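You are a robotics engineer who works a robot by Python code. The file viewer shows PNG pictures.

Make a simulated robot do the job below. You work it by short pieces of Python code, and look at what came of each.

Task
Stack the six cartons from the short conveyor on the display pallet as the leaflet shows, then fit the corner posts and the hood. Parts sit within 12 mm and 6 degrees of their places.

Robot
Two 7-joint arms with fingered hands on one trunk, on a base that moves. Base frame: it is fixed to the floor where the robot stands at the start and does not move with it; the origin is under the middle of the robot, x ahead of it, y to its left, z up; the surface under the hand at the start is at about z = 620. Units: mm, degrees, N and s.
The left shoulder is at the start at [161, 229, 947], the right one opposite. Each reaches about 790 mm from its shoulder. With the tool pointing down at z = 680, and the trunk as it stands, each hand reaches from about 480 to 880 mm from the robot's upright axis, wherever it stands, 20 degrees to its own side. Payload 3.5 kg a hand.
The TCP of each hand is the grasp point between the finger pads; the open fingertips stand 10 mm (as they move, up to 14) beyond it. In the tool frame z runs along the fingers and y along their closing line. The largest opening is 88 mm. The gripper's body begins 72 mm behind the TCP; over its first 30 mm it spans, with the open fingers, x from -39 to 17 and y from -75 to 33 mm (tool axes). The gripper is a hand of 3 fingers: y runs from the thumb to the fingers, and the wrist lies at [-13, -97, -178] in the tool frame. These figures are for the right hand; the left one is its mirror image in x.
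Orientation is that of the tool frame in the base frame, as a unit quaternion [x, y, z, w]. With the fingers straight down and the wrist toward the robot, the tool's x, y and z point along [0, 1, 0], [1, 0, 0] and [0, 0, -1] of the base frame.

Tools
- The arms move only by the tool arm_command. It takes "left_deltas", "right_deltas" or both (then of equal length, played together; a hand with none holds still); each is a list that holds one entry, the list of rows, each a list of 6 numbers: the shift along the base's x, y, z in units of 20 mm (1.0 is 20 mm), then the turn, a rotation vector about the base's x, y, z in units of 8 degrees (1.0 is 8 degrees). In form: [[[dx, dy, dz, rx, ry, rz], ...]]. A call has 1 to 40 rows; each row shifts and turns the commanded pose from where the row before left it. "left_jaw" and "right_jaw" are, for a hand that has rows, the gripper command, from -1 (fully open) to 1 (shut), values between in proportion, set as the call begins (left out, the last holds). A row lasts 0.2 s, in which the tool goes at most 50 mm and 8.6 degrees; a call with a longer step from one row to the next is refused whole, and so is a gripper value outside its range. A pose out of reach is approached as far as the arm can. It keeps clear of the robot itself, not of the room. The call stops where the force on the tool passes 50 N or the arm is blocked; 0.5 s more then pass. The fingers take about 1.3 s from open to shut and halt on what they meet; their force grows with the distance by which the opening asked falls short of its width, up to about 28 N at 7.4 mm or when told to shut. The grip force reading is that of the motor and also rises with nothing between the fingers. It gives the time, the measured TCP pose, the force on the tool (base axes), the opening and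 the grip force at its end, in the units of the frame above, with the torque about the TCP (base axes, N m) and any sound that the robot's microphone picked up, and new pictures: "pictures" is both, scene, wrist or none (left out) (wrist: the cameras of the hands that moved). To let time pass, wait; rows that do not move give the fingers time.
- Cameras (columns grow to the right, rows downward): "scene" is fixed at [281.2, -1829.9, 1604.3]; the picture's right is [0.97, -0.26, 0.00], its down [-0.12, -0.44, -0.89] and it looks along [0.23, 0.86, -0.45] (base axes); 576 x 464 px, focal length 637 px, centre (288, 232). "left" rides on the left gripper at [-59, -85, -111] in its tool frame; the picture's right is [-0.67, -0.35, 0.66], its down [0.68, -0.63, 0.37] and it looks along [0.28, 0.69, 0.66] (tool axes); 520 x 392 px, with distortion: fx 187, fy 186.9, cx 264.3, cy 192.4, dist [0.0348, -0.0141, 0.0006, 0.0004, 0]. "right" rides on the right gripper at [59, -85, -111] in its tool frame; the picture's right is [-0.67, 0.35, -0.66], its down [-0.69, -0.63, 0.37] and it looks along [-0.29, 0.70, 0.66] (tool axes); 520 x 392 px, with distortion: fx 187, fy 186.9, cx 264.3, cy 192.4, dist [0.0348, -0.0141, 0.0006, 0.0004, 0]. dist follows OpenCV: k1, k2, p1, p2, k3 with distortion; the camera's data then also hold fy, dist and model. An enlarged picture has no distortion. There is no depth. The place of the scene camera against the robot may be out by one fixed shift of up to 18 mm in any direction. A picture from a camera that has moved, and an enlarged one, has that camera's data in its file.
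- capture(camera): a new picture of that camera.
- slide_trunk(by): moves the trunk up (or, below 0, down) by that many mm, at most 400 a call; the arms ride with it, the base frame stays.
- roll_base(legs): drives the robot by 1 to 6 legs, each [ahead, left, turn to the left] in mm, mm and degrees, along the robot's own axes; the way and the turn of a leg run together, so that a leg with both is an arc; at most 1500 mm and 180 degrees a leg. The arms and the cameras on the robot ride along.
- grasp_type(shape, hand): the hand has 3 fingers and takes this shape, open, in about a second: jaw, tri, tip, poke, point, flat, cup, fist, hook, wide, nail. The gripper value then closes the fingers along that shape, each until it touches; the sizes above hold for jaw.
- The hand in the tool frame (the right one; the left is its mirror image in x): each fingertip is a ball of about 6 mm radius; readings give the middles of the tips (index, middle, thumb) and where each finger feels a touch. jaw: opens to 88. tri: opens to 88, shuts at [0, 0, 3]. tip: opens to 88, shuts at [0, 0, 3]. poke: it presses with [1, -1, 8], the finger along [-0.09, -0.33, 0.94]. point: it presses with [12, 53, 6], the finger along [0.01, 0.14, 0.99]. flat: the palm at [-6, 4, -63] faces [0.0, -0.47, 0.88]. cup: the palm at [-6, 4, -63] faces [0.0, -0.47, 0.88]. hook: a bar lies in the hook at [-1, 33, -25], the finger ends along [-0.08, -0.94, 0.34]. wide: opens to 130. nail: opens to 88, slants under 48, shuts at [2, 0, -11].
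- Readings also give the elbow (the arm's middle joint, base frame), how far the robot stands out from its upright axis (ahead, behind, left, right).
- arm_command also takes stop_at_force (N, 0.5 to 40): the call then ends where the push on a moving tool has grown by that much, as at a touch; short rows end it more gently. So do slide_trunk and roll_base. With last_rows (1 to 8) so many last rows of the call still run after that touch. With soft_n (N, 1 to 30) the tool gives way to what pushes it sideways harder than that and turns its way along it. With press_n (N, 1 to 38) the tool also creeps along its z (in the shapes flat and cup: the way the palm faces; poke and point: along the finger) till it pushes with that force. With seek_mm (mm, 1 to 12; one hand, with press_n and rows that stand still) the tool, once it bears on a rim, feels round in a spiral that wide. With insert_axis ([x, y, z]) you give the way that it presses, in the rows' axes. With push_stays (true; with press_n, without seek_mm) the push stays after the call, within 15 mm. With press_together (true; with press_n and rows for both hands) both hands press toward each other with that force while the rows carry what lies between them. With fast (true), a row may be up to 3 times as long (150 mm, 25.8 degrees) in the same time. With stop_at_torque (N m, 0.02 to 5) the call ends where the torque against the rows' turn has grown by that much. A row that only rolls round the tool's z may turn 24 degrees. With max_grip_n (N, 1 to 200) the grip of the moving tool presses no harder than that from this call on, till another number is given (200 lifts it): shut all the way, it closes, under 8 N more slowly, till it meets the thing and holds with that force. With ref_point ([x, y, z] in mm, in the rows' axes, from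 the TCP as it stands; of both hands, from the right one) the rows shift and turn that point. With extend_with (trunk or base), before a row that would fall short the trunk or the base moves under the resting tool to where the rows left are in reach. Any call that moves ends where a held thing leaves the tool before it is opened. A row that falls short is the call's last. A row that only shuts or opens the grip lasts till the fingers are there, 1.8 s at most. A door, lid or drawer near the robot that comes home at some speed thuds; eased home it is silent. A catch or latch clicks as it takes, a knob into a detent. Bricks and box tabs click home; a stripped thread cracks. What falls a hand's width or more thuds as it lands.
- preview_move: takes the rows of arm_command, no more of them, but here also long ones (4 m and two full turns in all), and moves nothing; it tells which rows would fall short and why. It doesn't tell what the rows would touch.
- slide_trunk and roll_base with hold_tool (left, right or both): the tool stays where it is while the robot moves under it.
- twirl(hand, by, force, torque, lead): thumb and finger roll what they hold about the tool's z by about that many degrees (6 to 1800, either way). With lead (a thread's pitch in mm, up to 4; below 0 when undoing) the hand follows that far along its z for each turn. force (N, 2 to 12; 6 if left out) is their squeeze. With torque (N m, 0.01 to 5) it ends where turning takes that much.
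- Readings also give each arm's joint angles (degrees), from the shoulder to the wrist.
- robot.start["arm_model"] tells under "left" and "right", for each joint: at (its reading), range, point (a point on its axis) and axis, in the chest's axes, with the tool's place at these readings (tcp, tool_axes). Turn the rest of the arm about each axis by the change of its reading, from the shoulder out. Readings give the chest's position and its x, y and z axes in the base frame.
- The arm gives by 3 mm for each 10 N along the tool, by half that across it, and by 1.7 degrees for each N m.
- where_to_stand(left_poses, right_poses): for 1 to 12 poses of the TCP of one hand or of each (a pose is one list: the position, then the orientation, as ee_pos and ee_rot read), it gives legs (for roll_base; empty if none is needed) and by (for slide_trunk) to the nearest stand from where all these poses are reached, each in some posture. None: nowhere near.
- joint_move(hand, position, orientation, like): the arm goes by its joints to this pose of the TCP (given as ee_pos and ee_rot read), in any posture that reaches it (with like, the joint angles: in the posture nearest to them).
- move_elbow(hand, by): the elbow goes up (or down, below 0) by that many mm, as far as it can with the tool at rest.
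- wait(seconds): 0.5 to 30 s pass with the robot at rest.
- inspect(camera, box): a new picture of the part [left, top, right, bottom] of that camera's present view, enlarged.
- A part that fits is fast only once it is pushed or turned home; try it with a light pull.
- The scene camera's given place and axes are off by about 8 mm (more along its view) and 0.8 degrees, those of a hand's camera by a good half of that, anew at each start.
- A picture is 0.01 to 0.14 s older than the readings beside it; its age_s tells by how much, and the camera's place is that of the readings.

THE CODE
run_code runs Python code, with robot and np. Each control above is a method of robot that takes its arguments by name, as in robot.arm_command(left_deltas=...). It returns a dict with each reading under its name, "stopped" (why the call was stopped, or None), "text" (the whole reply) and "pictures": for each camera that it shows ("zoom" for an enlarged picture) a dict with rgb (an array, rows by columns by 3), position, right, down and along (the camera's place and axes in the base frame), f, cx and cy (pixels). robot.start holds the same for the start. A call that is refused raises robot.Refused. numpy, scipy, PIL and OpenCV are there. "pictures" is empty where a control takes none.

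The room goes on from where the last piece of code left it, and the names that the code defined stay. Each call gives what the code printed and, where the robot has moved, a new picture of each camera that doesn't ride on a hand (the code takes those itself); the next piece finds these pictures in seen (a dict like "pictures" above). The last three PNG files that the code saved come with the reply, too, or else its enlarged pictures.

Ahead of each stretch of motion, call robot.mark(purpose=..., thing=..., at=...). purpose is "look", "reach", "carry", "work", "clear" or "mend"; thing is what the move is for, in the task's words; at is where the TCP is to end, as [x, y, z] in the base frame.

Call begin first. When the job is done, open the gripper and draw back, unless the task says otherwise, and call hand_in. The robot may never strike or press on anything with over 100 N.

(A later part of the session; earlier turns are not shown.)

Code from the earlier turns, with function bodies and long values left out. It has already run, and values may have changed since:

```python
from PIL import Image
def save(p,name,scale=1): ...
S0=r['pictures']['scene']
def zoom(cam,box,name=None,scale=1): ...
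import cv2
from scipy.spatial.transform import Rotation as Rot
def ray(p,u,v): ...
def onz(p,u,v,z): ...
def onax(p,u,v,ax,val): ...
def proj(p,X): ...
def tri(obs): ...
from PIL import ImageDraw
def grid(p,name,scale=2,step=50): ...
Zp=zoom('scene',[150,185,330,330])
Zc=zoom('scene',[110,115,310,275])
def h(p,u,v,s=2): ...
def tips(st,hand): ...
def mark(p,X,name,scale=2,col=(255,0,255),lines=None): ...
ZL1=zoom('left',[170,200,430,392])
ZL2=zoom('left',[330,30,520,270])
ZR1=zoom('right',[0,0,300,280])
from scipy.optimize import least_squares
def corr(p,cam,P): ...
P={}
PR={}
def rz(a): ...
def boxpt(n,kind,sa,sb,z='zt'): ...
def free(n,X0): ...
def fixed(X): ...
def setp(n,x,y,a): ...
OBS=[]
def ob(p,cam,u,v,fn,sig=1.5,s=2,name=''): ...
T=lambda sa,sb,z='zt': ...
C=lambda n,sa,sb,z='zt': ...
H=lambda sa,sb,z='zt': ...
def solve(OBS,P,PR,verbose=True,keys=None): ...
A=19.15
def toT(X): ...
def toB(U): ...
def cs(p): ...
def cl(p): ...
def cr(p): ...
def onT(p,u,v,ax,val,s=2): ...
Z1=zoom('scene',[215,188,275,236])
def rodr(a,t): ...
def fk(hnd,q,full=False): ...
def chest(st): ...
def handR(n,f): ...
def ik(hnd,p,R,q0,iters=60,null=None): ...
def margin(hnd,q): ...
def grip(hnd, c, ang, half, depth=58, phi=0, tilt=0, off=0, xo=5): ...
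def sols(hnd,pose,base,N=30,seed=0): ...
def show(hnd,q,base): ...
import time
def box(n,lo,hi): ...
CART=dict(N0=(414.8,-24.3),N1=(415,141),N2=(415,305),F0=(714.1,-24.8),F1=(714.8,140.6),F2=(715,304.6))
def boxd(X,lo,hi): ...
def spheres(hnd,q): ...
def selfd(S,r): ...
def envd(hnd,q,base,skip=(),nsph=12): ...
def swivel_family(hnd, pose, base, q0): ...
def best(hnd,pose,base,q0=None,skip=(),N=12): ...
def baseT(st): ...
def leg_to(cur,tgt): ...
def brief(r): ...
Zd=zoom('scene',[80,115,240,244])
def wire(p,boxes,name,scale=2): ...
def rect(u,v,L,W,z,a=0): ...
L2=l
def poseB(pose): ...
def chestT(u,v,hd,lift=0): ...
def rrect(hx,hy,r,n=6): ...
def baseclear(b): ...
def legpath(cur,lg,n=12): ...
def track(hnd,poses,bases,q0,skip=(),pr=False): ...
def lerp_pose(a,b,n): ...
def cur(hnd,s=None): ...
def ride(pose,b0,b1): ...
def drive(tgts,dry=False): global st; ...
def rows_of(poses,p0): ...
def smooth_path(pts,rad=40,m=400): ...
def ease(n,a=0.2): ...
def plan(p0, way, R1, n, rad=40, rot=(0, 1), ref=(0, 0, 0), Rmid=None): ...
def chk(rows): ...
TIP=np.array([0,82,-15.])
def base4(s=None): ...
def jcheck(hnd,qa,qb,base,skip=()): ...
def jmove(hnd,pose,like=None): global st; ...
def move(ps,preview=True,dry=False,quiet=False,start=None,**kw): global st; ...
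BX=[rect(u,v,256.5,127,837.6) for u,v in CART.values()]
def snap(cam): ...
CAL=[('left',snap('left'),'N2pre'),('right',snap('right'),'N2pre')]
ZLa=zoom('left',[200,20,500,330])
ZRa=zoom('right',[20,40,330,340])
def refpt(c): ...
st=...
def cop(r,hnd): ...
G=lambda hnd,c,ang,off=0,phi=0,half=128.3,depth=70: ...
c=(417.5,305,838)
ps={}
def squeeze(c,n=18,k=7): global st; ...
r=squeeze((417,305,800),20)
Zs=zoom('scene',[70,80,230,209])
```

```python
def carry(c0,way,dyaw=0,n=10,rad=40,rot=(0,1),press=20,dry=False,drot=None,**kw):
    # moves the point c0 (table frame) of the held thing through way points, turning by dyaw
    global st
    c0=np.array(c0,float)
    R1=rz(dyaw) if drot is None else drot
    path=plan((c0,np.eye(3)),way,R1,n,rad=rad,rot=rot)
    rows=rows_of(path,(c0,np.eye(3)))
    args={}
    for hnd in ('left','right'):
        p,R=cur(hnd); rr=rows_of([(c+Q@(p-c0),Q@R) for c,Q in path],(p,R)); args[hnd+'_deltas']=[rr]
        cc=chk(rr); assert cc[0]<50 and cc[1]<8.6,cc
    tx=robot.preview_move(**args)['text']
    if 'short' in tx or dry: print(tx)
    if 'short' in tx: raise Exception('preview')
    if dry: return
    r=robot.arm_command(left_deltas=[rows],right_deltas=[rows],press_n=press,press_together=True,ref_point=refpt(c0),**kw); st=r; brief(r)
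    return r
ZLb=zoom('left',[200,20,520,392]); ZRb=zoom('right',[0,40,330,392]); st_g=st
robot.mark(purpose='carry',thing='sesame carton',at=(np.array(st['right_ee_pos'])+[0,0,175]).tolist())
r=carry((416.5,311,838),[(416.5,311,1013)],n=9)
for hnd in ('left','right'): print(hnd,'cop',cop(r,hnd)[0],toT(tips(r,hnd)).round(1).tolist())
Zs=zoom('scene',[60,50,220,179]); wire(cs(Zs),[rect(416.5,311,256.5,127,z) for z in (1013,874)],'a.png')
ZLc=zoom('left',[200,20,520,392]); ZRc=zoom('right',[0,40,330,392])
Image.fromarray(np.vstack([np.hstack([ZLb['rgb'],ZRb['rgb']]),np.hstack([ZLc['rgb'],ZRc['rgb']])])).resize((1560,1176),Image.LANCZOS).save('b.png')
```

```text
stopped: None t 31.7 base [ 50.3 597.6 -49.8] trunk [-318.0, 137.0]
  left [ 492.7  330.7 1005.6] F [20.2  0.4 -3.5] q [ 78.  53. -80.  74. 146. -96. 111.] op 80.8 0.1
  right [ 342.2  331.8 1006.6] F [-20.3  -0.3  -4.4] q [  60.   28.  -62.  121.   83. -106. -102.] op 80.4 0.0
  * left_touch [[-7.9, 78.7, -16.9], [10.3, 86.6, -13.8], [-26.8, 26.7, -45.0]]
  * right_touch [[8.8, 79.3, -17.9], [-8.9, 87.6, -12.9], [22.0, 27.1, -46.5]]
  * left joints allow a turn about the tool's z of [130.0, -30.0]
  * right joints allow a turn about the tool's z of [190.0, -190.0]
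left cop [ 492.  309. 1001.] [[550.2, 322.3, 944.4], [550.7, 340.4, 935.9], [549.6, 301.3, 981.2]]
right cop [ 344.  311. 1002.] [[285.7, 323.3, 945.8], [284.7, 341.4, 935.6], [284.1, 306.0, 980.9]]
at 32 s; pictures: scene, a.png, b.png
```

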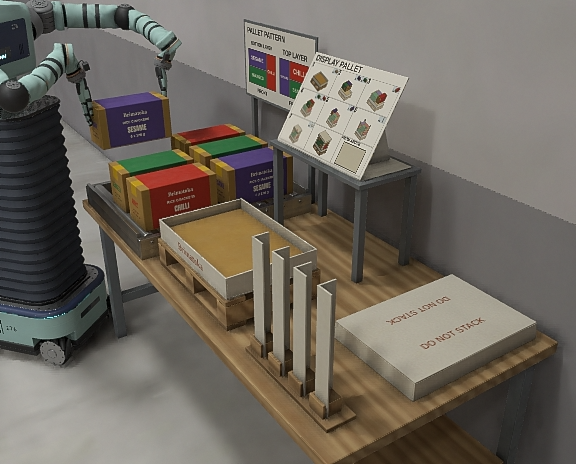

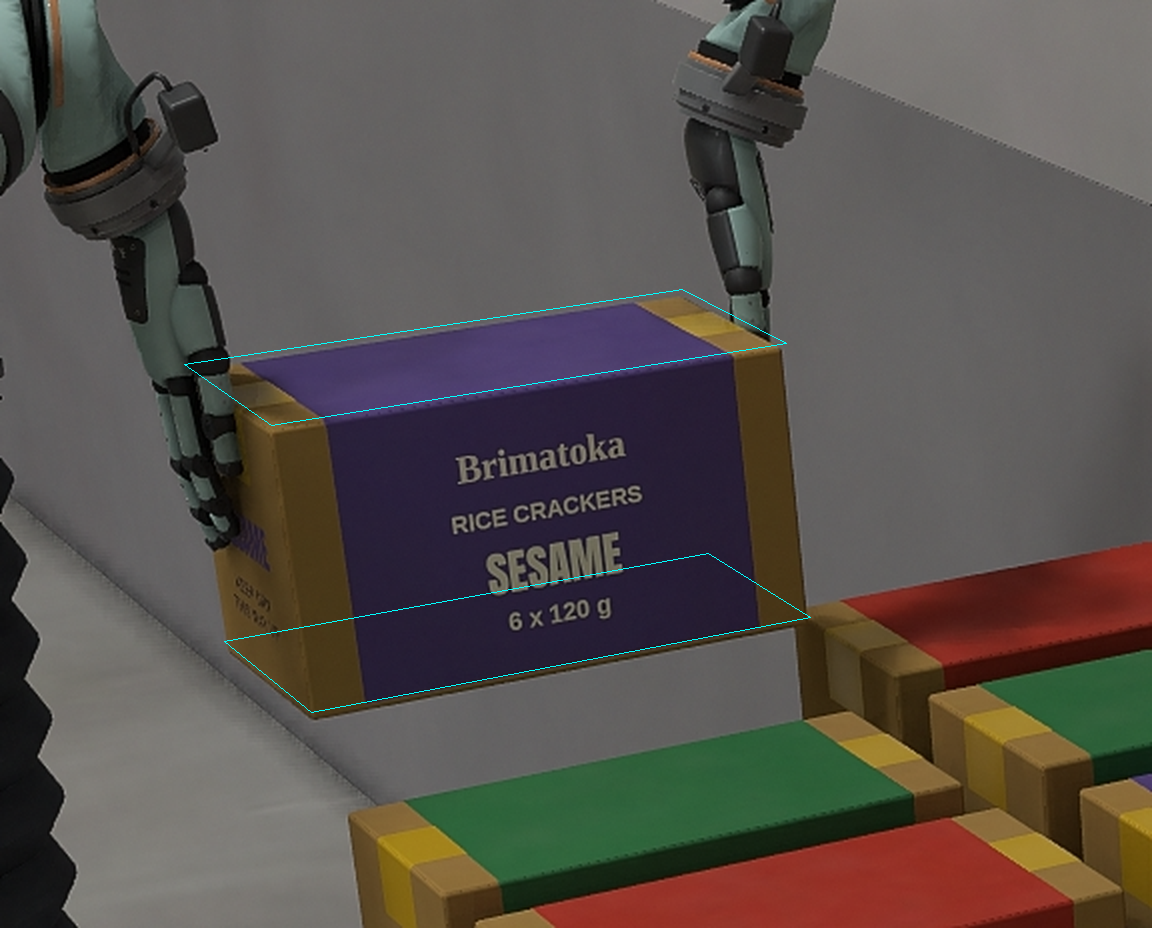

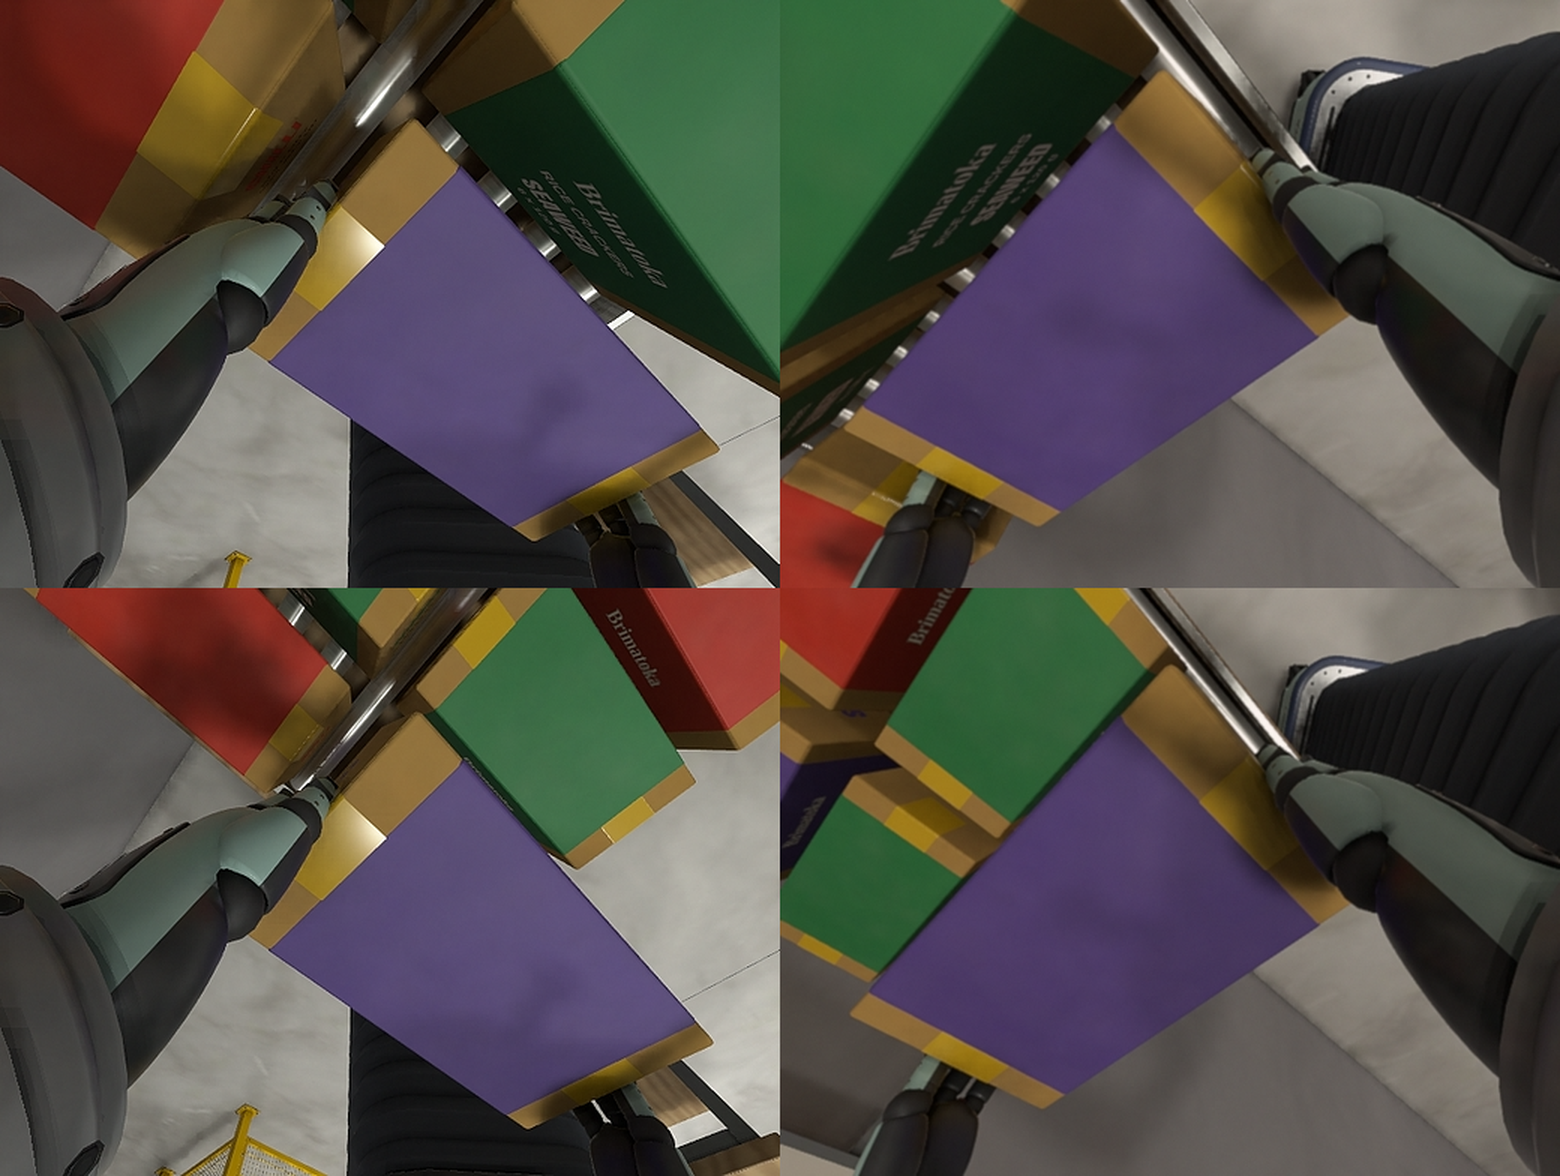

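```python
from scipy.ndimage import map_coordinates, gaussian_filter
def rays(p,uv):
    uv=np.asarray(uv,float)
    if p.get('dist') is not None:
        K=np.array([[p['f'],0,p['cx']],[0,p.get('fy',p['f']),p['cy']],[0,0,1]]); xy=cv2.undistortPoints(uv.reshape(-1,1,2),K,np.array(p['dist'])).reshape(-1,2)
    else: xy=(uv-[p['cx'],p['cy']])/p['f']
    d=np.c_[xy,np.ones(len(xy))]; return d/np.linalg.norm(d,axis=1)[:,None]
_sm={}
def smoothimg(p):
    k=id(p['rgb'])
    if k not in _sm: _sm[k]=(p['rgb'],gaussian_filter(p['rgb'].astype(float),(0.8,0.8,0)))
    return _sm[k][1]
def find_edge(pc,A3,B3,w=6,n=24,t0=0.06,t1=0.94,thr=5):
    img=smoothimg(pc); Hh,Ww=img.shape[:2]; ts=np.linspace(t0,t1,n); X=A3+np.outer(ts,B3-A3)
    Xc=(X-pc['position']); dep=Xc@pc['along']
    ok=dep>0.45*np.linalg.norm(Xc,axis=1)
    uv=proj(pc,X); uv2=proj(pc,X+(B3-A3)*0.002); tg=uv2-uv; tg/=np.linalg.norm(tg,axis=1)[:,None]+1e-12; nr=np.c_[-tg[:,1],tg[:,0]]
    ss=np.arange(-w,w+.01,0.25); pts=[]; offs=[]; tt=[]
    for i in range(n):
        if not ok[i] or not(w+2<uv[i,0]<Ww-w-2 and w+2<uv[i,1]<Hh-w-2): continue
        prof=0
        for k in (-1.5,0,1.5):
            xy=uv[i]+k*tg[i]+np.outer(ss,nr[i])-0.5
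            prof=prof+np.stack([map_coordinates(img[...,c],[xy[:,1],xy[:,0]],order=1) for c in range(3)],1)/3
        g=np.linalg.norm(prof[4:]-prof[:-4],axis=1); s2=ss[2:-2]; j=(g*np.exp(-0.5*(s2/(w*1.0))**2)).argmax()
        if g[j]<thr or j==0 or j==len(g)-1: continue
        lo=max(0,j-3); hi=min(len(g),j+4); ww=np.maximum(g[lo:hi]-0.6*g[j],0); o=(ww@s2[lo:hi])/ww.sum()
        pts.append(uv[i]+o*nr[i]); offs.append(o); tt.append(ts[i])
    if len(pts)<6: return None
    offs=np.array(offs); tt=np.array(tt); pts=np.array(pts); bestm=None
    for i in range(len(tt)):
        for j in range(i+2,len(tt)):
            sl=(offs[j]-offs[i])/(tt[j]-tt[i])
            if abs(sl)>w*1.5: continue
            m=np.abs(offs-offs[i]-sl*(tt-tt[i]))<0.5
            if bestm is None or m.sum()>bestm.sum(): bestm=m
    if bestm is None or bestm.sum()<max(6,0.45*len(tt)): return None
    return pts[bestm]
def pcorr(p,cam,Q,pid=None):
    q=corr(p,cam,Q)
    if pid is not None and pid+'_r0' in Q: q=corr(q,pid,Q)
    return q
def fit_edges(E,P,PR,keys,w=(6,3),OBS=(),sig=0.5,verbose=True):
    # E: list of (pic,cam,pid,fnA,fnB,name)
    for wi in w:
        D=[]
        for p,cam,pid,fa,fb,name in E:
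            pts=find_edge(pcorr(p,cam,P,pid),fa(P),fb(P),w=wi)
            if pts is not None:
                pts2=pts[[0,len(pts)//2,-1]]
                # straighten: least-squares plane through the rays
                rr=rays(p,pts); nn=np.linalg.svd(rr)[2][-1]; r2=rr[[0,-1]]; r2=r2-np.outer(r2@nn,nn)
                D.append((p,cam,pid,fa,fb,name,r2,pts))
        def res(x):
            Q=dict(P); Q.update(zip(keys,x)); out=[]; cache={}
            for p,cam,pid,fa,fb,name,r2,pts in D:
                if id(p) not in cache:
                    q=pcorr(p,cam,Q,pid); cache[id(p)]=(q['position'],np.stack([q['right'],q['down'],q['along']],1),q)
                o,M,_=cache[id(p)]; a=fa(Q)-o; b=fb(Q)-o; nn=np.cross(a,b); nn/=np.linalg.norm(nn); dist=np.linalg.norm(a+b)/2
                s=np.hypot(0.3/p['f'],sig/dist); out+=list((r2@M.T)@nn/s)
            for p,cam,u,v,fn,sg,name in OBS:
                if id(p) not in cache: cache[id(p)]=(0,0,corr(p,cam,Q))
                out+=list((proj(cache[id(p)][2],fn(Q))[0]-(u,v))/sg)
            for k in keys:
                if k in PR: out.append((Q[k]-PR[k][0])/PR[k][1])
            return np.array(out)
        s=least_squares(res,[P[k] for k in keys],loss='cauchy',f_scale=1.5,max_nfev=25); P.update(zip(keys,s.x))
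    r=res(s.x); cov=np.linalg.pinv(s.jac.T@s.jac); sd=dict(zip(keys,np.sqrt(np.diag(cov))))
    if verbose: print('edges',len(D),'of',len(E),'median |res|',np.median(np.abs(r[:2*len(D)])).round(2),'outliers',[(D[i][2],D[i][5],r[2*i:2*i+2].round(0).tolist()) for i in range(len(D)) if np.abs(r[2*i:2*i+2]).max()>4])
    return sd,D
def rect_edges(p,cam,pid,fn,name,which=(0,1,2,3)):
    cs_=[(1,1),(1,-1),(-1,-1),(-1,1)]
    return [(p,cam,pid,fn(*cs_[i]),fn(*cs_[(i+1)%4]),f'{name}{i}') for i in which]
def addpic(pid,st_=0.5,sr=0.08):
    for i in range(3):
        P[f'{pid}_r{i}']=0.; PR[f'{pid}_r{i}']=(0,sr); P[f'{pid}_t{i}']=0.; PR[f'{pid}_t{i}']=(0,st_)
    return [f'{pid}_{k}{i}' for k in 'rt' for i in range(3)]
for n in ('N1','N2'):
    X=toB([*CART[n],0]); setp(n,X[0],X[1],19.15)
    for k in 'xya': PR.pop(n+'_'+k,None)
P.update(pad_L=264,pad_W=395,pad_zt=746)
PAD=lambda sa,sb: boxpt('tray','pad',sa,sb)
E=[]; keys=list(k for k in P)
PICS=[(Zd,'scene',None,list(CART)),(Zc,'scene',None,['N0','F0','F1','F2']),(ZL1,'left','p1',['N0','F0','F1','F2']),(L2,'left','p2',list(CART)),(CAL[0][1],'left','p3',list(CART)),(ZLa,'left','p3',list(CART)),(CAL[1][1],'right','p4',list(CART)),(ZRa,'right','p4',list(CART)),(ZLb,'left','p5',['N1','F2']),(ZRb,'right','p6',['N1','F2']),(ZLc,'left','p7',['N0','N1','F1','F2']),(ZRc,'right','p8',['N0','N1','F0','F1'])]
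for pid in 'p1 p2 p3 p4 p5 p6 p7 p8 p9'.split(): keys+=addpic(pid)
for p,cam,pid,ns in PICS:
    for n in ns: E+=rect_edges(p,cam,pid,lambda sa,sb,n=n:C(n,sa,sb),n+'_')
E+=rect_edges(Zp,'scene',None,PAD,'pad',(0,3))+rect_edges(Z1,'scene',None,PAD,'pad',(0,3))+rect_edges(ZL2,'left','p1',PAD,'pad',(0,1,3))+rect_edges(ZR1,'right','p9',PAD,'pad',(0,1,3))+rect_edges(L2,'left','p2',PAD,'pad',(0,1,2))
# right camera start values from hand-picked corners
OB2=[]
for (u,v),a in [((430,180),('N1',-1,1)),((131,488),('N1',1,1)),((187,523),('N2',1,-1)),((352,627),('N2',1,1)),((308,658),('F2',-1,1)),((485,242),('N2',-1,-1))]:
    OB2.append((CAL[1][1],'right',u/2,v/2,C(*a),1.5,str(a)))
Pold=dict(P)
solve(OBS+OB2,P,PR,keys=[k for k in P if k.split('_')[0] in('right',)])
t=time.time()
sd,D=fit_edges(E,P,PR,keys,w=(5,3),OBS=OBS)
print(time.time()-t)
print(', '.join(f'{k}={P[k]:.2f}±{sd[k]:.1f}' for k in keys if not (k[0]=='p' and k[1].isdigit())))
for n in ['tray',*CART,'hood']: print(n,toT([P[n+'_x'],P[n+'_y'],0]),round(P[n+'_a']-A,2))
```

```text
right tray (693.0, 726.0) [ 3.8 -1.1]
  left hood (504.0, 153.0) [3.6 1.1]
rms 0.5586880337529542
edges 158 of 237 median |res| 0.31 outliers [(None, 'F2_2', [5.0, 3.0])]
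75.14455962181091
scene_r0=0.03±0.0, scene_t0=5.10±2.7, scene_r1=-0.57±0.1, scene_t1=5.15±1.2, scene_r2=-0.13±0.1, scene_t2=2.66±3.6, left_r0=0.30±0.1, left_t0=-5.87±1.0, left_r1=-0.23±0.1, left_t1=-1.81±0.8, left_r2=-0.32±0.1, left_t2=4.97±0.8, right_r0=-0.03±0.1, right_t0=1.07±1.0, right_r1=0.19±0.1, right_t1=-0.09±1.1, right_r2=-0.27±0.1, right_t2=6.35±0.9, tray_x=541.99±0.7, tray_y=-221.22±0.8, tray_a=19.09±0.1, tray_L=282.48±0.9, tray_W=413.32±1.1, tray_zt=774.87±0.8, tray_zb=714.01±1.3, c_L=258.61±0.4, c_W=127.38±0.2, c_zt=836.32±0.7, c_zb=697.34±1.5, N0_x=399.33±0.5, N0_y=115.85±0.8, N0_a=19.13±0.2, N1_x=345.26±0.6, N1_y=271.18±0.8, N1_a=19.14±0.1, N2_x=291.67±0.7, N2_y=427.24±0.9, N2_a=19.10±0.1, F0_x=682.27±0.8, F0_y=213.40±0.9, F0_a=19.13±0.2, F1_x=628.65±0.8, F1_y=369.38±1.0, F1_a=19.17±0.1, F2_x=574.88±0.9, F2_y=525.00±1.0, F2_a=19.00±0.1, hood_x=980.32±2.0, hood_y=-629.98±2.2, hood_a=19.28±0.3, hood_L=417.31±2.4, hood_W=286.53±2.0, hood_zt=669.17±1.8, hood_zb=617.71±1.9, lbl_x=741.65±1.6, lbl_y=79.17±1.8, lbl_z=941.44±1.7, lbr_x=880.56±1.7, lbr_y=-314.86±1.6, lbr_z=940.08±1.2, ltl_x=881.56±2.1, ltl_y=126.79±2.5, ltl_z=1201.27±1.3, pad_L=263.22±1.1, pad_W=394.70±1.4, pad_zt=744.58±0.8
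tray [ 439.4 -386.8    0. ] -0.06
N0 [415.2 -21.6   0. ] -0.02
N1 [415.1 142.9   0. ] -0.01
N2 [415.7 307.9   0. ] -0.05
F0 [714.5 -22.2   0. ] -0.02
F1 [715.  142.7   0. ] 0.02
F2 [715.3 307.4   0. ] -0.15
hood [ 719.4 -916.7    0. ] 0.13
at 32 s; pictures: none, as the robot has not moved
```

```python
TU,TV=439.4,-386.8
CART={n:tuple(toT([P[n+'_x'],P[n+'_y'],0])[:2]) for n in CART}
for i in range(6):
    pass
def heldfn(n):
    def mk(sa,sb,sz=0):
        return lambda Q: toB(np.array([Q[n+'_u'],Q[n+'_v'],Q[n+'_w']])+rz(Q[n+'_yaw'])@Rot.from_rotvec(np.radians([Q[n+'_roll'],Q[n+'_pit'],0])).as_matrix()@np.array([sa*Q[n+'_L']/2,sb*Q[n+'_W']/2,-sz*Q[n+'_H']]))
    return mk
def sethold(n,c,yaw,L=258.6,W=127.4,Hh=139.3,roll=0,pit=0):
    P.update({n+'_u':c[0],n+'_v':c[1],n+'_w':c[2],n+'_yaw':yaw,n+'_roll':roll,n+'_pit':pit,n+'_L':L,n+'_W':W,n+'_H':Hh})
    for k,s_ in (('u',8),('v',8),('w',5),('yaw',3),('roll',3),('pit',2)): PR[n+'_'+k]=(P[n+'_'+k],s_)
    return [n+'_'+k for k in ('u','v','w','yaw','roll','pit')]
def draw(p,cam,segs,name=None,D=None,scale=2,pid=None):
    pc=pcorr(p,cam,P,pid); im=mark(pc,None,None,scale); d=ImageDraw.Draw(im)
    for a,b in segs:
        X=a+np.outer(np.linspace(0,1,20),b-a); Xc=X-pc['position']; ok=Xc@pc['along']>0.45*np.linalg.norm(Xc,axis=1)
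        if ok.sum()>1: d.line([tuple(x) for x in proj(pc,X[ok])*scale],fill=(0,255,255))
    for e in D or []:
        if e[0] is p:
            for u,v in e[7]*scale: d.ellipse([u-1.5,v-1.5,u+1.5,v+1.5],fill=(255,0,255))
    if name: im.save(name)
    return im
def scenezoom(c,half=200):
    uv=proj(cs(S0),toB(c))[0]; d=np.linalg.norm(toB(c)-S0['position']); r=half*637/d
    l,t_=max(0,uv[0]-r*1.24),max(0,uv[1]-r)
    return zoom('scene',[int(l),int(t_),int(min(576,l+2.48*r)),int(min(464,t_+2*r))])
def visible_edges(p,cam,pid,mk,name):
    # all box edges with at least one face turned to the camera
    o=corr(p,cam,P)['position']; V={(a,b,z):mk(a,b,z)(P) for a in(-1,1) for b in(-1,1) for z in(0,1)}; cen=np.mean(list(V.values()),0); out=[]
    def vis(ax,val):
        fc=np.mean([x for k,x in V.items() if k[ax]==val],0); nn=(fc-cen)/np.linalg.norm(fc-cen); return nn@(o-fc)/np.linalg.norm(o-fc)>0.08
    ks=list(V)
    for i,k1 in enumerate(ks):
        for k2 in ks[i+1:]:
            same=[ax for ax in range(3) if k1[ax]==k2[ax]]
            if len(same)==2 and any(vis(ax,k1[ax]) for ax in same): out.append((p,cam,pid,mk(*k1),mk(*k2),f'{name}{k1}{k2}'))
    return out
def measure(c,yaw,dims={},cams=('left','right','scene'),extra=None,w=(9,4,3),show_=True):
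    keys=sethold('h',c,yaw,**dims); mk=heldfn('h'); E=[]; pics={}
    for cam in cams:
        p=scenezoom(np.array(c)-[0,0,70],dims.get('L',258)*0.75) if cam=='scene' else snap(cam); pics[cam]=p
        pid=None if cam=='scene' else 'q'+cam
        if pid: keys+=addpic(pid)
        E+=visible_edges(p,cam,pid,mk,cam)
        if extra: E+=extra(p,cam,pid)
    sd,D=fit_edges(E,P,PR,keys,w=w)
    print(' '.join(f"{k[2:]}={P[k]:.1f}±{sd[k]:.1f}" for k in keys[:6]))
    if show_:
        ims=[draw(pics[cam],cam,[(e[3](P),e[4](P)) for e in E if e[0] is pics[cam]],D=D,pid=None if cam=='scene' else 'q'+cam) for cam in cams]
        for im,nm in zip(ims,'abc'): im.save(nm+'.png')
    return np.array([P['h_u'],P['h_v'],P['h_w']]),P['h_yaw'],P['h_roll'],P['h_pit']
m=measure((417.5,311,1009.5),0)
```

```text
edges 16 of 17 median |res| 0.47 outliers []
u=418.5±0.4 v=313.9±0.7 w=1008.3±0.3 yaw=-0.1±0.2 roll=-0.2±0.2 pit=-0.1±0.1
at 32 s; pictures: a.png, b.png, c.png
```

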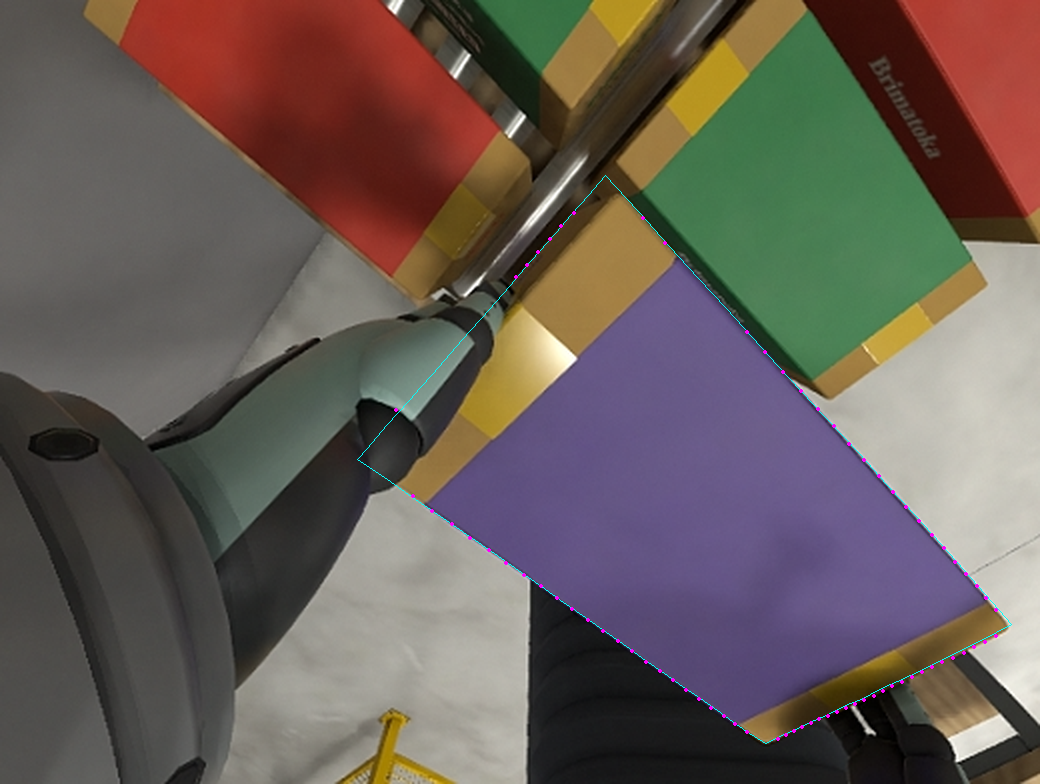

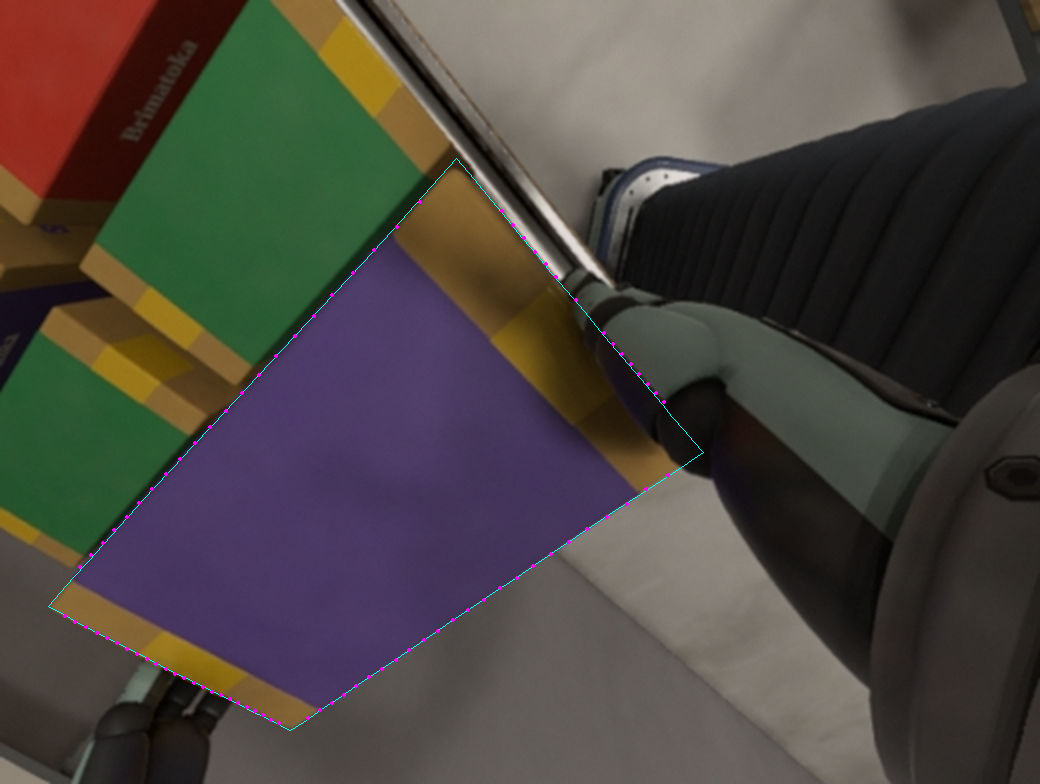

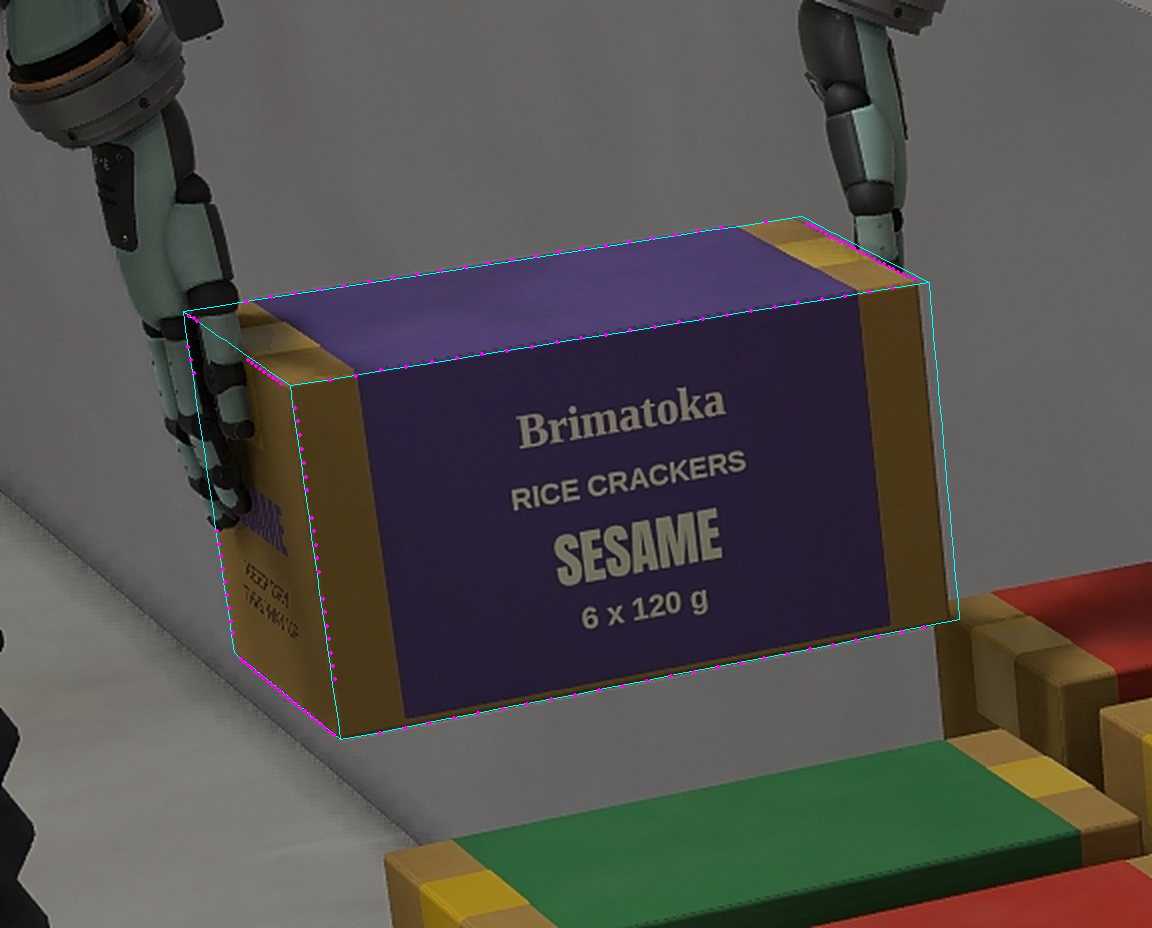

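```python
ph={cam:snap(cam) for cam in('left','right')}; pz=scenezoom((418,313,940),190)
keys=sethold('h',(417.5,313.5,1008.3),0,L=256,W=127); mk=heldfn('h')
E=visible_edges(pz,'scene',None,mk,'s')
E=[e for e in E if '(-1, 1, 0)(-1, 1, 1)' not in e[5]]
sd,D=fit_edges(E,P,PR,['h_u','h_w','h_L','h_W','h_H','h_yaw','h_roll','h_pit'],w=(5,3)); print({k:round(P[k],1) for k in P if k.startswith('h_')})
draw(pz,'scene',[(e[3](P),e[4](P)) for e in E],'c.png',D)
for cam,wh in (('left',(1,2,3)),('right',(0,1,3))):
    keys=sethold('h',(417.5,313.5,1008.3),0,L=256,W=127)
    E=rect_edges(ph[cam],cam,None,mk,cam,wh)
    sd,D=fit_edges(E,P,PR,['h_u','h_v','h_w','h_yaw','h_pit'],w=(5,3)); print(cam,{k:round(P[k],1) for k in P if k.startswith('h_')})
    E=rect_edges(ph[cam],cam,None,mk,cam)
    draw(ph[cam],cam,[(e[3](P),e[4](P)) for e in E],cam+'.png',D)
```

```text
edges 8 of 8 median |res| 0.42 outliers []
{'h_u': np.float64(416.1), 'h_v': 313.5, 'h_w': np.float64(1008.7), 'h_yaw': np.float64(0.2), 'h_roll': np.float64(-0.2), 'h_pit': np.float64(-0.2), 'h_L': np.float64(254.2), 'h_W': np.float64(128.4), 'h_H': np.float64(139.7)}
edges 3 of 3 median |res| 0.07 outliers []
left {'h_u': np.float64(416.3), 'h_v': np.float64(314.3), 'h_w': np.float64(1009.1), 'h_yaw': np.float64(-0.3), 'h_roll': 0, 'h_pit': np.float64(-0.0), 'h_L': 256, 'h_W': 127, 'h_H': 139.3}
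edges 3 of 3 median |res| 0.12 outliers []
right {'h_u': np.float64(416.5), 'h_v': np.float64(313.6), 'h_w': np.float64(1008.2), 'h_yaw': np.float64(-0.2), 'h_roll': 0, 'h_pit': np.float64(-0.3), 'h_L': 256, 'h_W': 127, 'h_H': 139.3}
at 32 s; pictures: c.png, left.png, right.png
```

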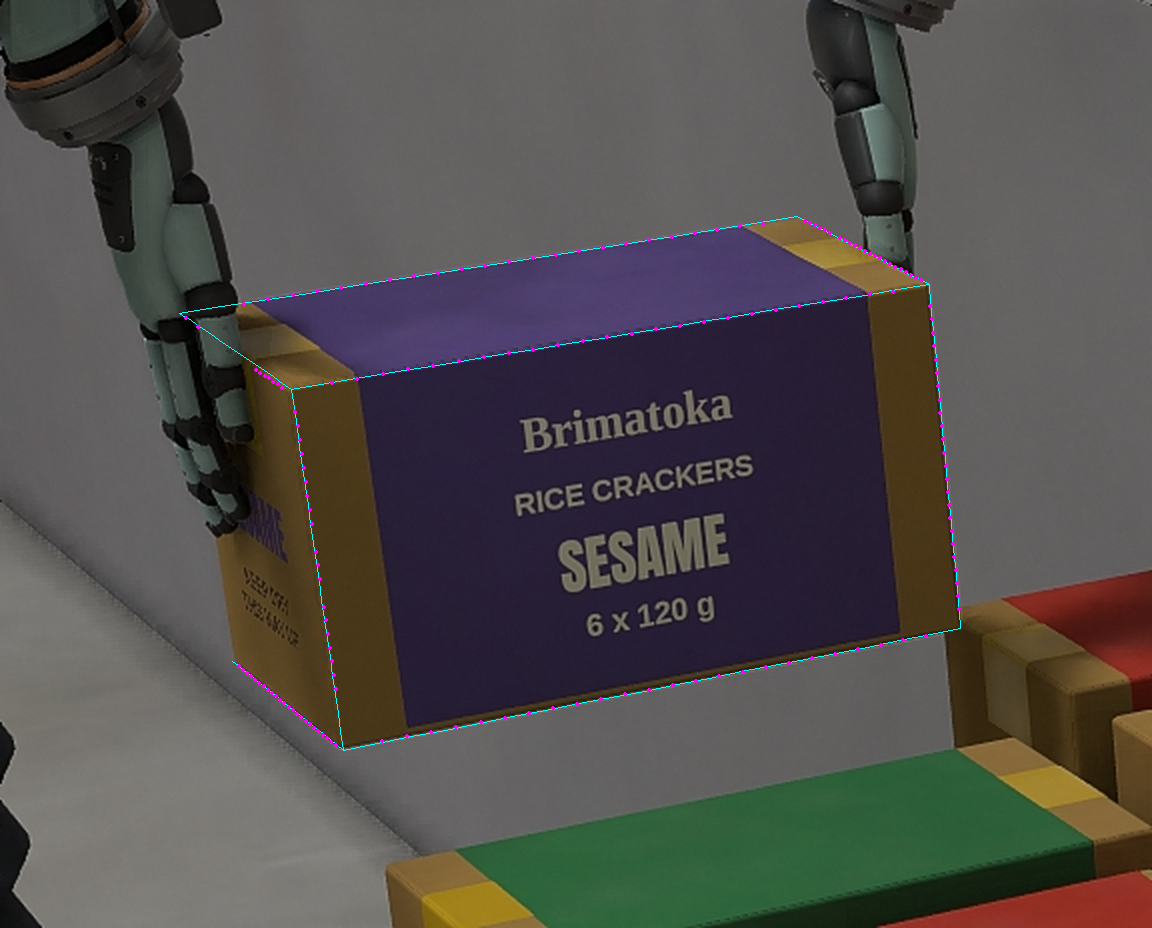

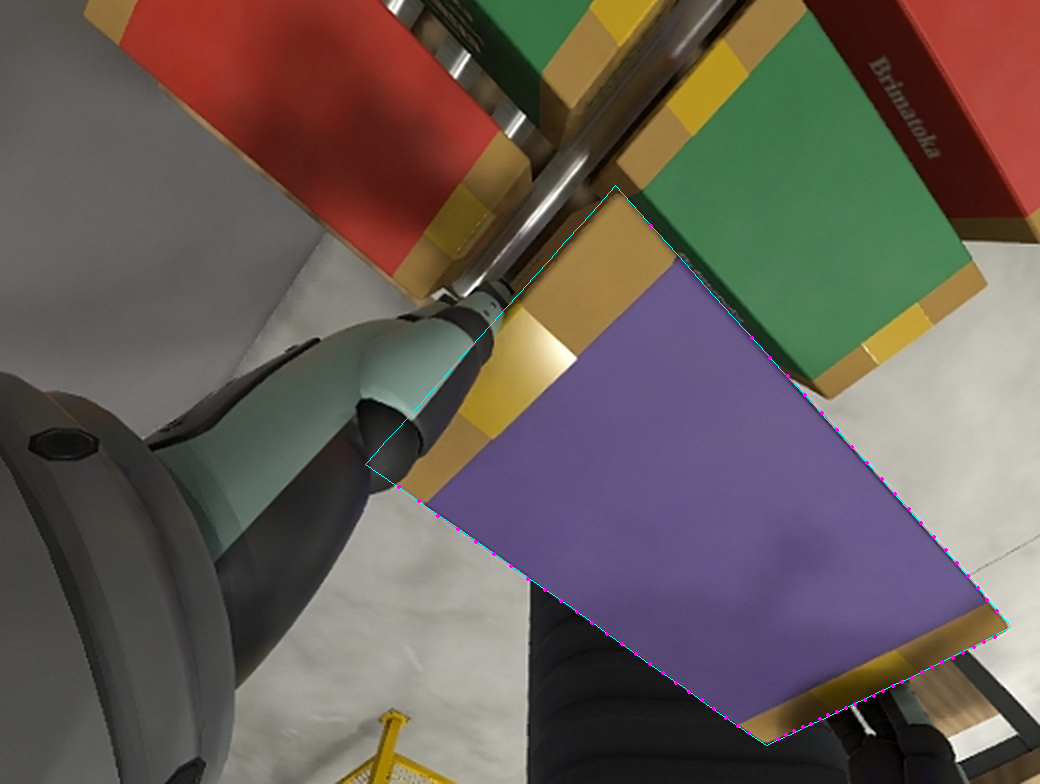

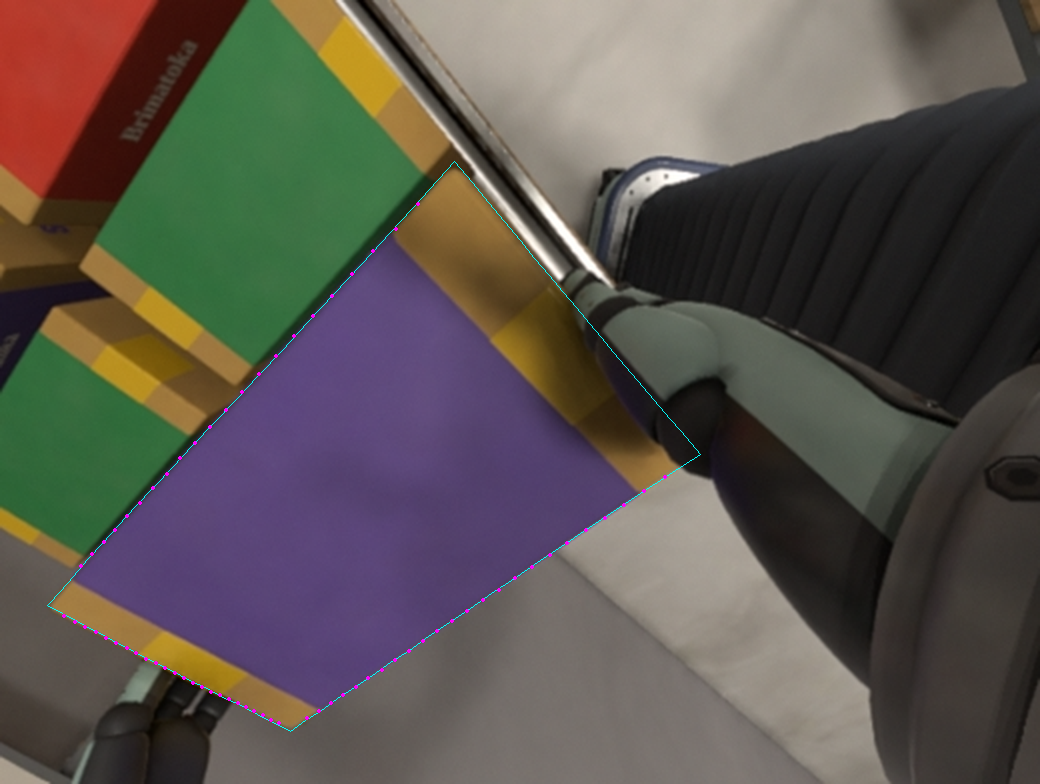

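```python
def handframe(s=None):
    l=cur('left',s)[0]; r_=cur('right',s)[0]; d=l-r_; return (l+r_)/2,np.degrees(np.arctan2(d[1],d[0]))
def remember(c,yaw):
    global HOLD
    m,a=handframe(); HOLD=((np.array(c)-m)@rz(a),yaw-a); print('hold',HOLD)
def held():
    m,a=handframe(); return m+rz(a)@HOLD[0],a+HOLD[1]
remember((416.3,314,1008.6),-0.1)
ZP=744.6; CH=139.7
tgt=np.array([TU+64.7,TV+64.7,ZP+CH])
robot.mark(purpose='carry',thing='sesame carton',at=toB(tgt+[18,-75,0]).tolist())
drive([(10,-400,10)])
c,yaw=held(); print(c,yaw)
r=carry(c,[[tgt[0],tgt[1],c[2]-10],tgt+[0,0,55]],90-yaw,n=12,rad=60,rot=(0,0.75))
c,yaw=held(); print(c,yaw)
def measure(c,yaw,dims=dict(L=256,W=127.4),cams=('left','right','scene'),extra=None,w=(7,4,3),show_=True,skipnear=True,xkeys=[]):
    keys=sethold('h',c,yaw,**dims); mk=heldfn('h'); E=[]; pics={}
    for cam in cams:
        p=scenezoom(np.array(c)-[0,0,90],dims.get('L',258)*0.85) if cam=='scene' else snap(cam); pics[cam]=p
        pid=None if cam=='scene' else 'q'+cam
        if pid: keys+=addpic(pid)
        if cam=='scene' or not skipnear: E+=visible_edges(p,cam,pid,mk,cam)
        else:
            ee=rect_edges(p,cam,pid,mk,cam); dd=[np.linalg.norm((e[3](P)+e[4](P))/2-p['position']) for e in ee]
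            hp=toB(cur(cam)[0]+cur(cam)[1]@TIP); dd=[np.linalg.norm((e[3](P)+e[4](P))/2-hp) for e in ee]
            E+=[e for i,e in enumerate(ee) if i!=np.argmin(dd)]
        if extra: E+=extra(p,cam,pid)
    sd,D=fit_edges(E,P,PR,keys+xkeys,w=w)
    print(' '.join(f"{k}={P[k]:.1f}±{sd[k]:.1f}" for k in keys[:6]+xkeys))
    if show_:
        ims=[draw(pics[cam],cam,[(e[3](P),e[4](P)) for e in E if e[0] is pics[cam]],D=D,pid=None if cam=='scene' else 'q'+cam) for cam in cams]
        for im,nm in zip(ims,'abc'): im.save(nm+'.png')
    return np.array([P['h_u'],P['h_v'],P['h_w']]),P['h_yaw'],P['h_roll'],P['h_pit']
m=measure(c,yaw,extra=lambda p,cam,pid: rect_edges(p,cam,pid,PAD,'pad'))
```

```text
hold (array([ -1. , -17.2,   2.5]), np.float64(0.33826212490020935))
legs [[315.3270603074862, -996.3886071869869, 59.75]] clear [23. 48.]
stopped: None t 60.7 base [  28.2 -379.2   10.8] trunk [-318.0, 137.0]
  left [ 477.  -126.9 1006.7] F [ 9.8 16.5 -4.2] q [ 78.  53. -80.  74. 145. -96. 111.] op 80.8 0.3
  right [ 402.1 -257.2 1006. ] F [ -9.2 -16.   -5.3] q [  60.   28.  -62.  120.   84. -106. -102.] op 0.0 0.1
  * left_touch [[-9.5, 78.5, -17.1], [9.1, 87.0, -13.1], [-24.0, 26.9, -46.0]]
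  * right_touch [[10.7, 79.0, -17.8], [-8.6, 86.9, -13.3], [24.7, 27.3, -46.2]]
  * cut short leg 1
[ 454.  -201.5 1008.9] 60.45388433140872
stopped: stopped in row 12 (right hand): the force on the tool passed its limit at 59 N (the readings are from after the stop); the commanded pose is now the measured one t 63.7 base [  28.4 -379.2   10.8] trunk [-319.0, 136.0]
  left [ 496.8 -250.9  941.4] F [0.4 4.9 0.5] q [ 78.  44. -88.  86. 122. -64. 145.] op 0.0 0.0
  right [ 495.  -395.1  948.6] F [ 0.3 -1.9  0.3] q [  27.    6.   -3.  105.  102. -160. -164.] op 0.0 0.1
  * left_touch [[-8.7, 80.3, -17.4], [11.2, 89.7, -14.6], None]
  * right_touch [None, [-8.5, 87.9, -16.1], None]
  * right hand out of reach, approached as far as the arm can row 12 (row 12: joint 6, 7 at its end (1 is at the shoulder); short by 2.0 mm and 0.0 degrees)
  * left joints allow a turn about the tool's z of [190.0, -40.0]
  * right joints allow a turn about the tool's z of [240.0, 0.0]
  * stops so far 1, the hardest at 59 N
  * stopped in row 12 (right hand) the force on the tool passed its limit at 59 N (the readings are from after the stop); the commanded pose is now the measured one
[ 513.1 -324.3  947.5] 89.62321094782226
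edges 13 of 27 median |res| 0.49 outliers [('qleft', 'left3', [-2.0, -7.0]), ('qleft', 'pad0', [0.0, -4.0]), ('qright', 'pad0', [-5.0, -0.0])]
h_u=512.9±0.7 h_v=-324.7±1.2 h_w=950.3±0.6 h_yaw=89.5±0.2 h_roll=0.9±0.4 h_pit=1.5±0.3
at 64 s; hardest force stop 59 N; pictures: scene, a.png, b.png, c.png
```

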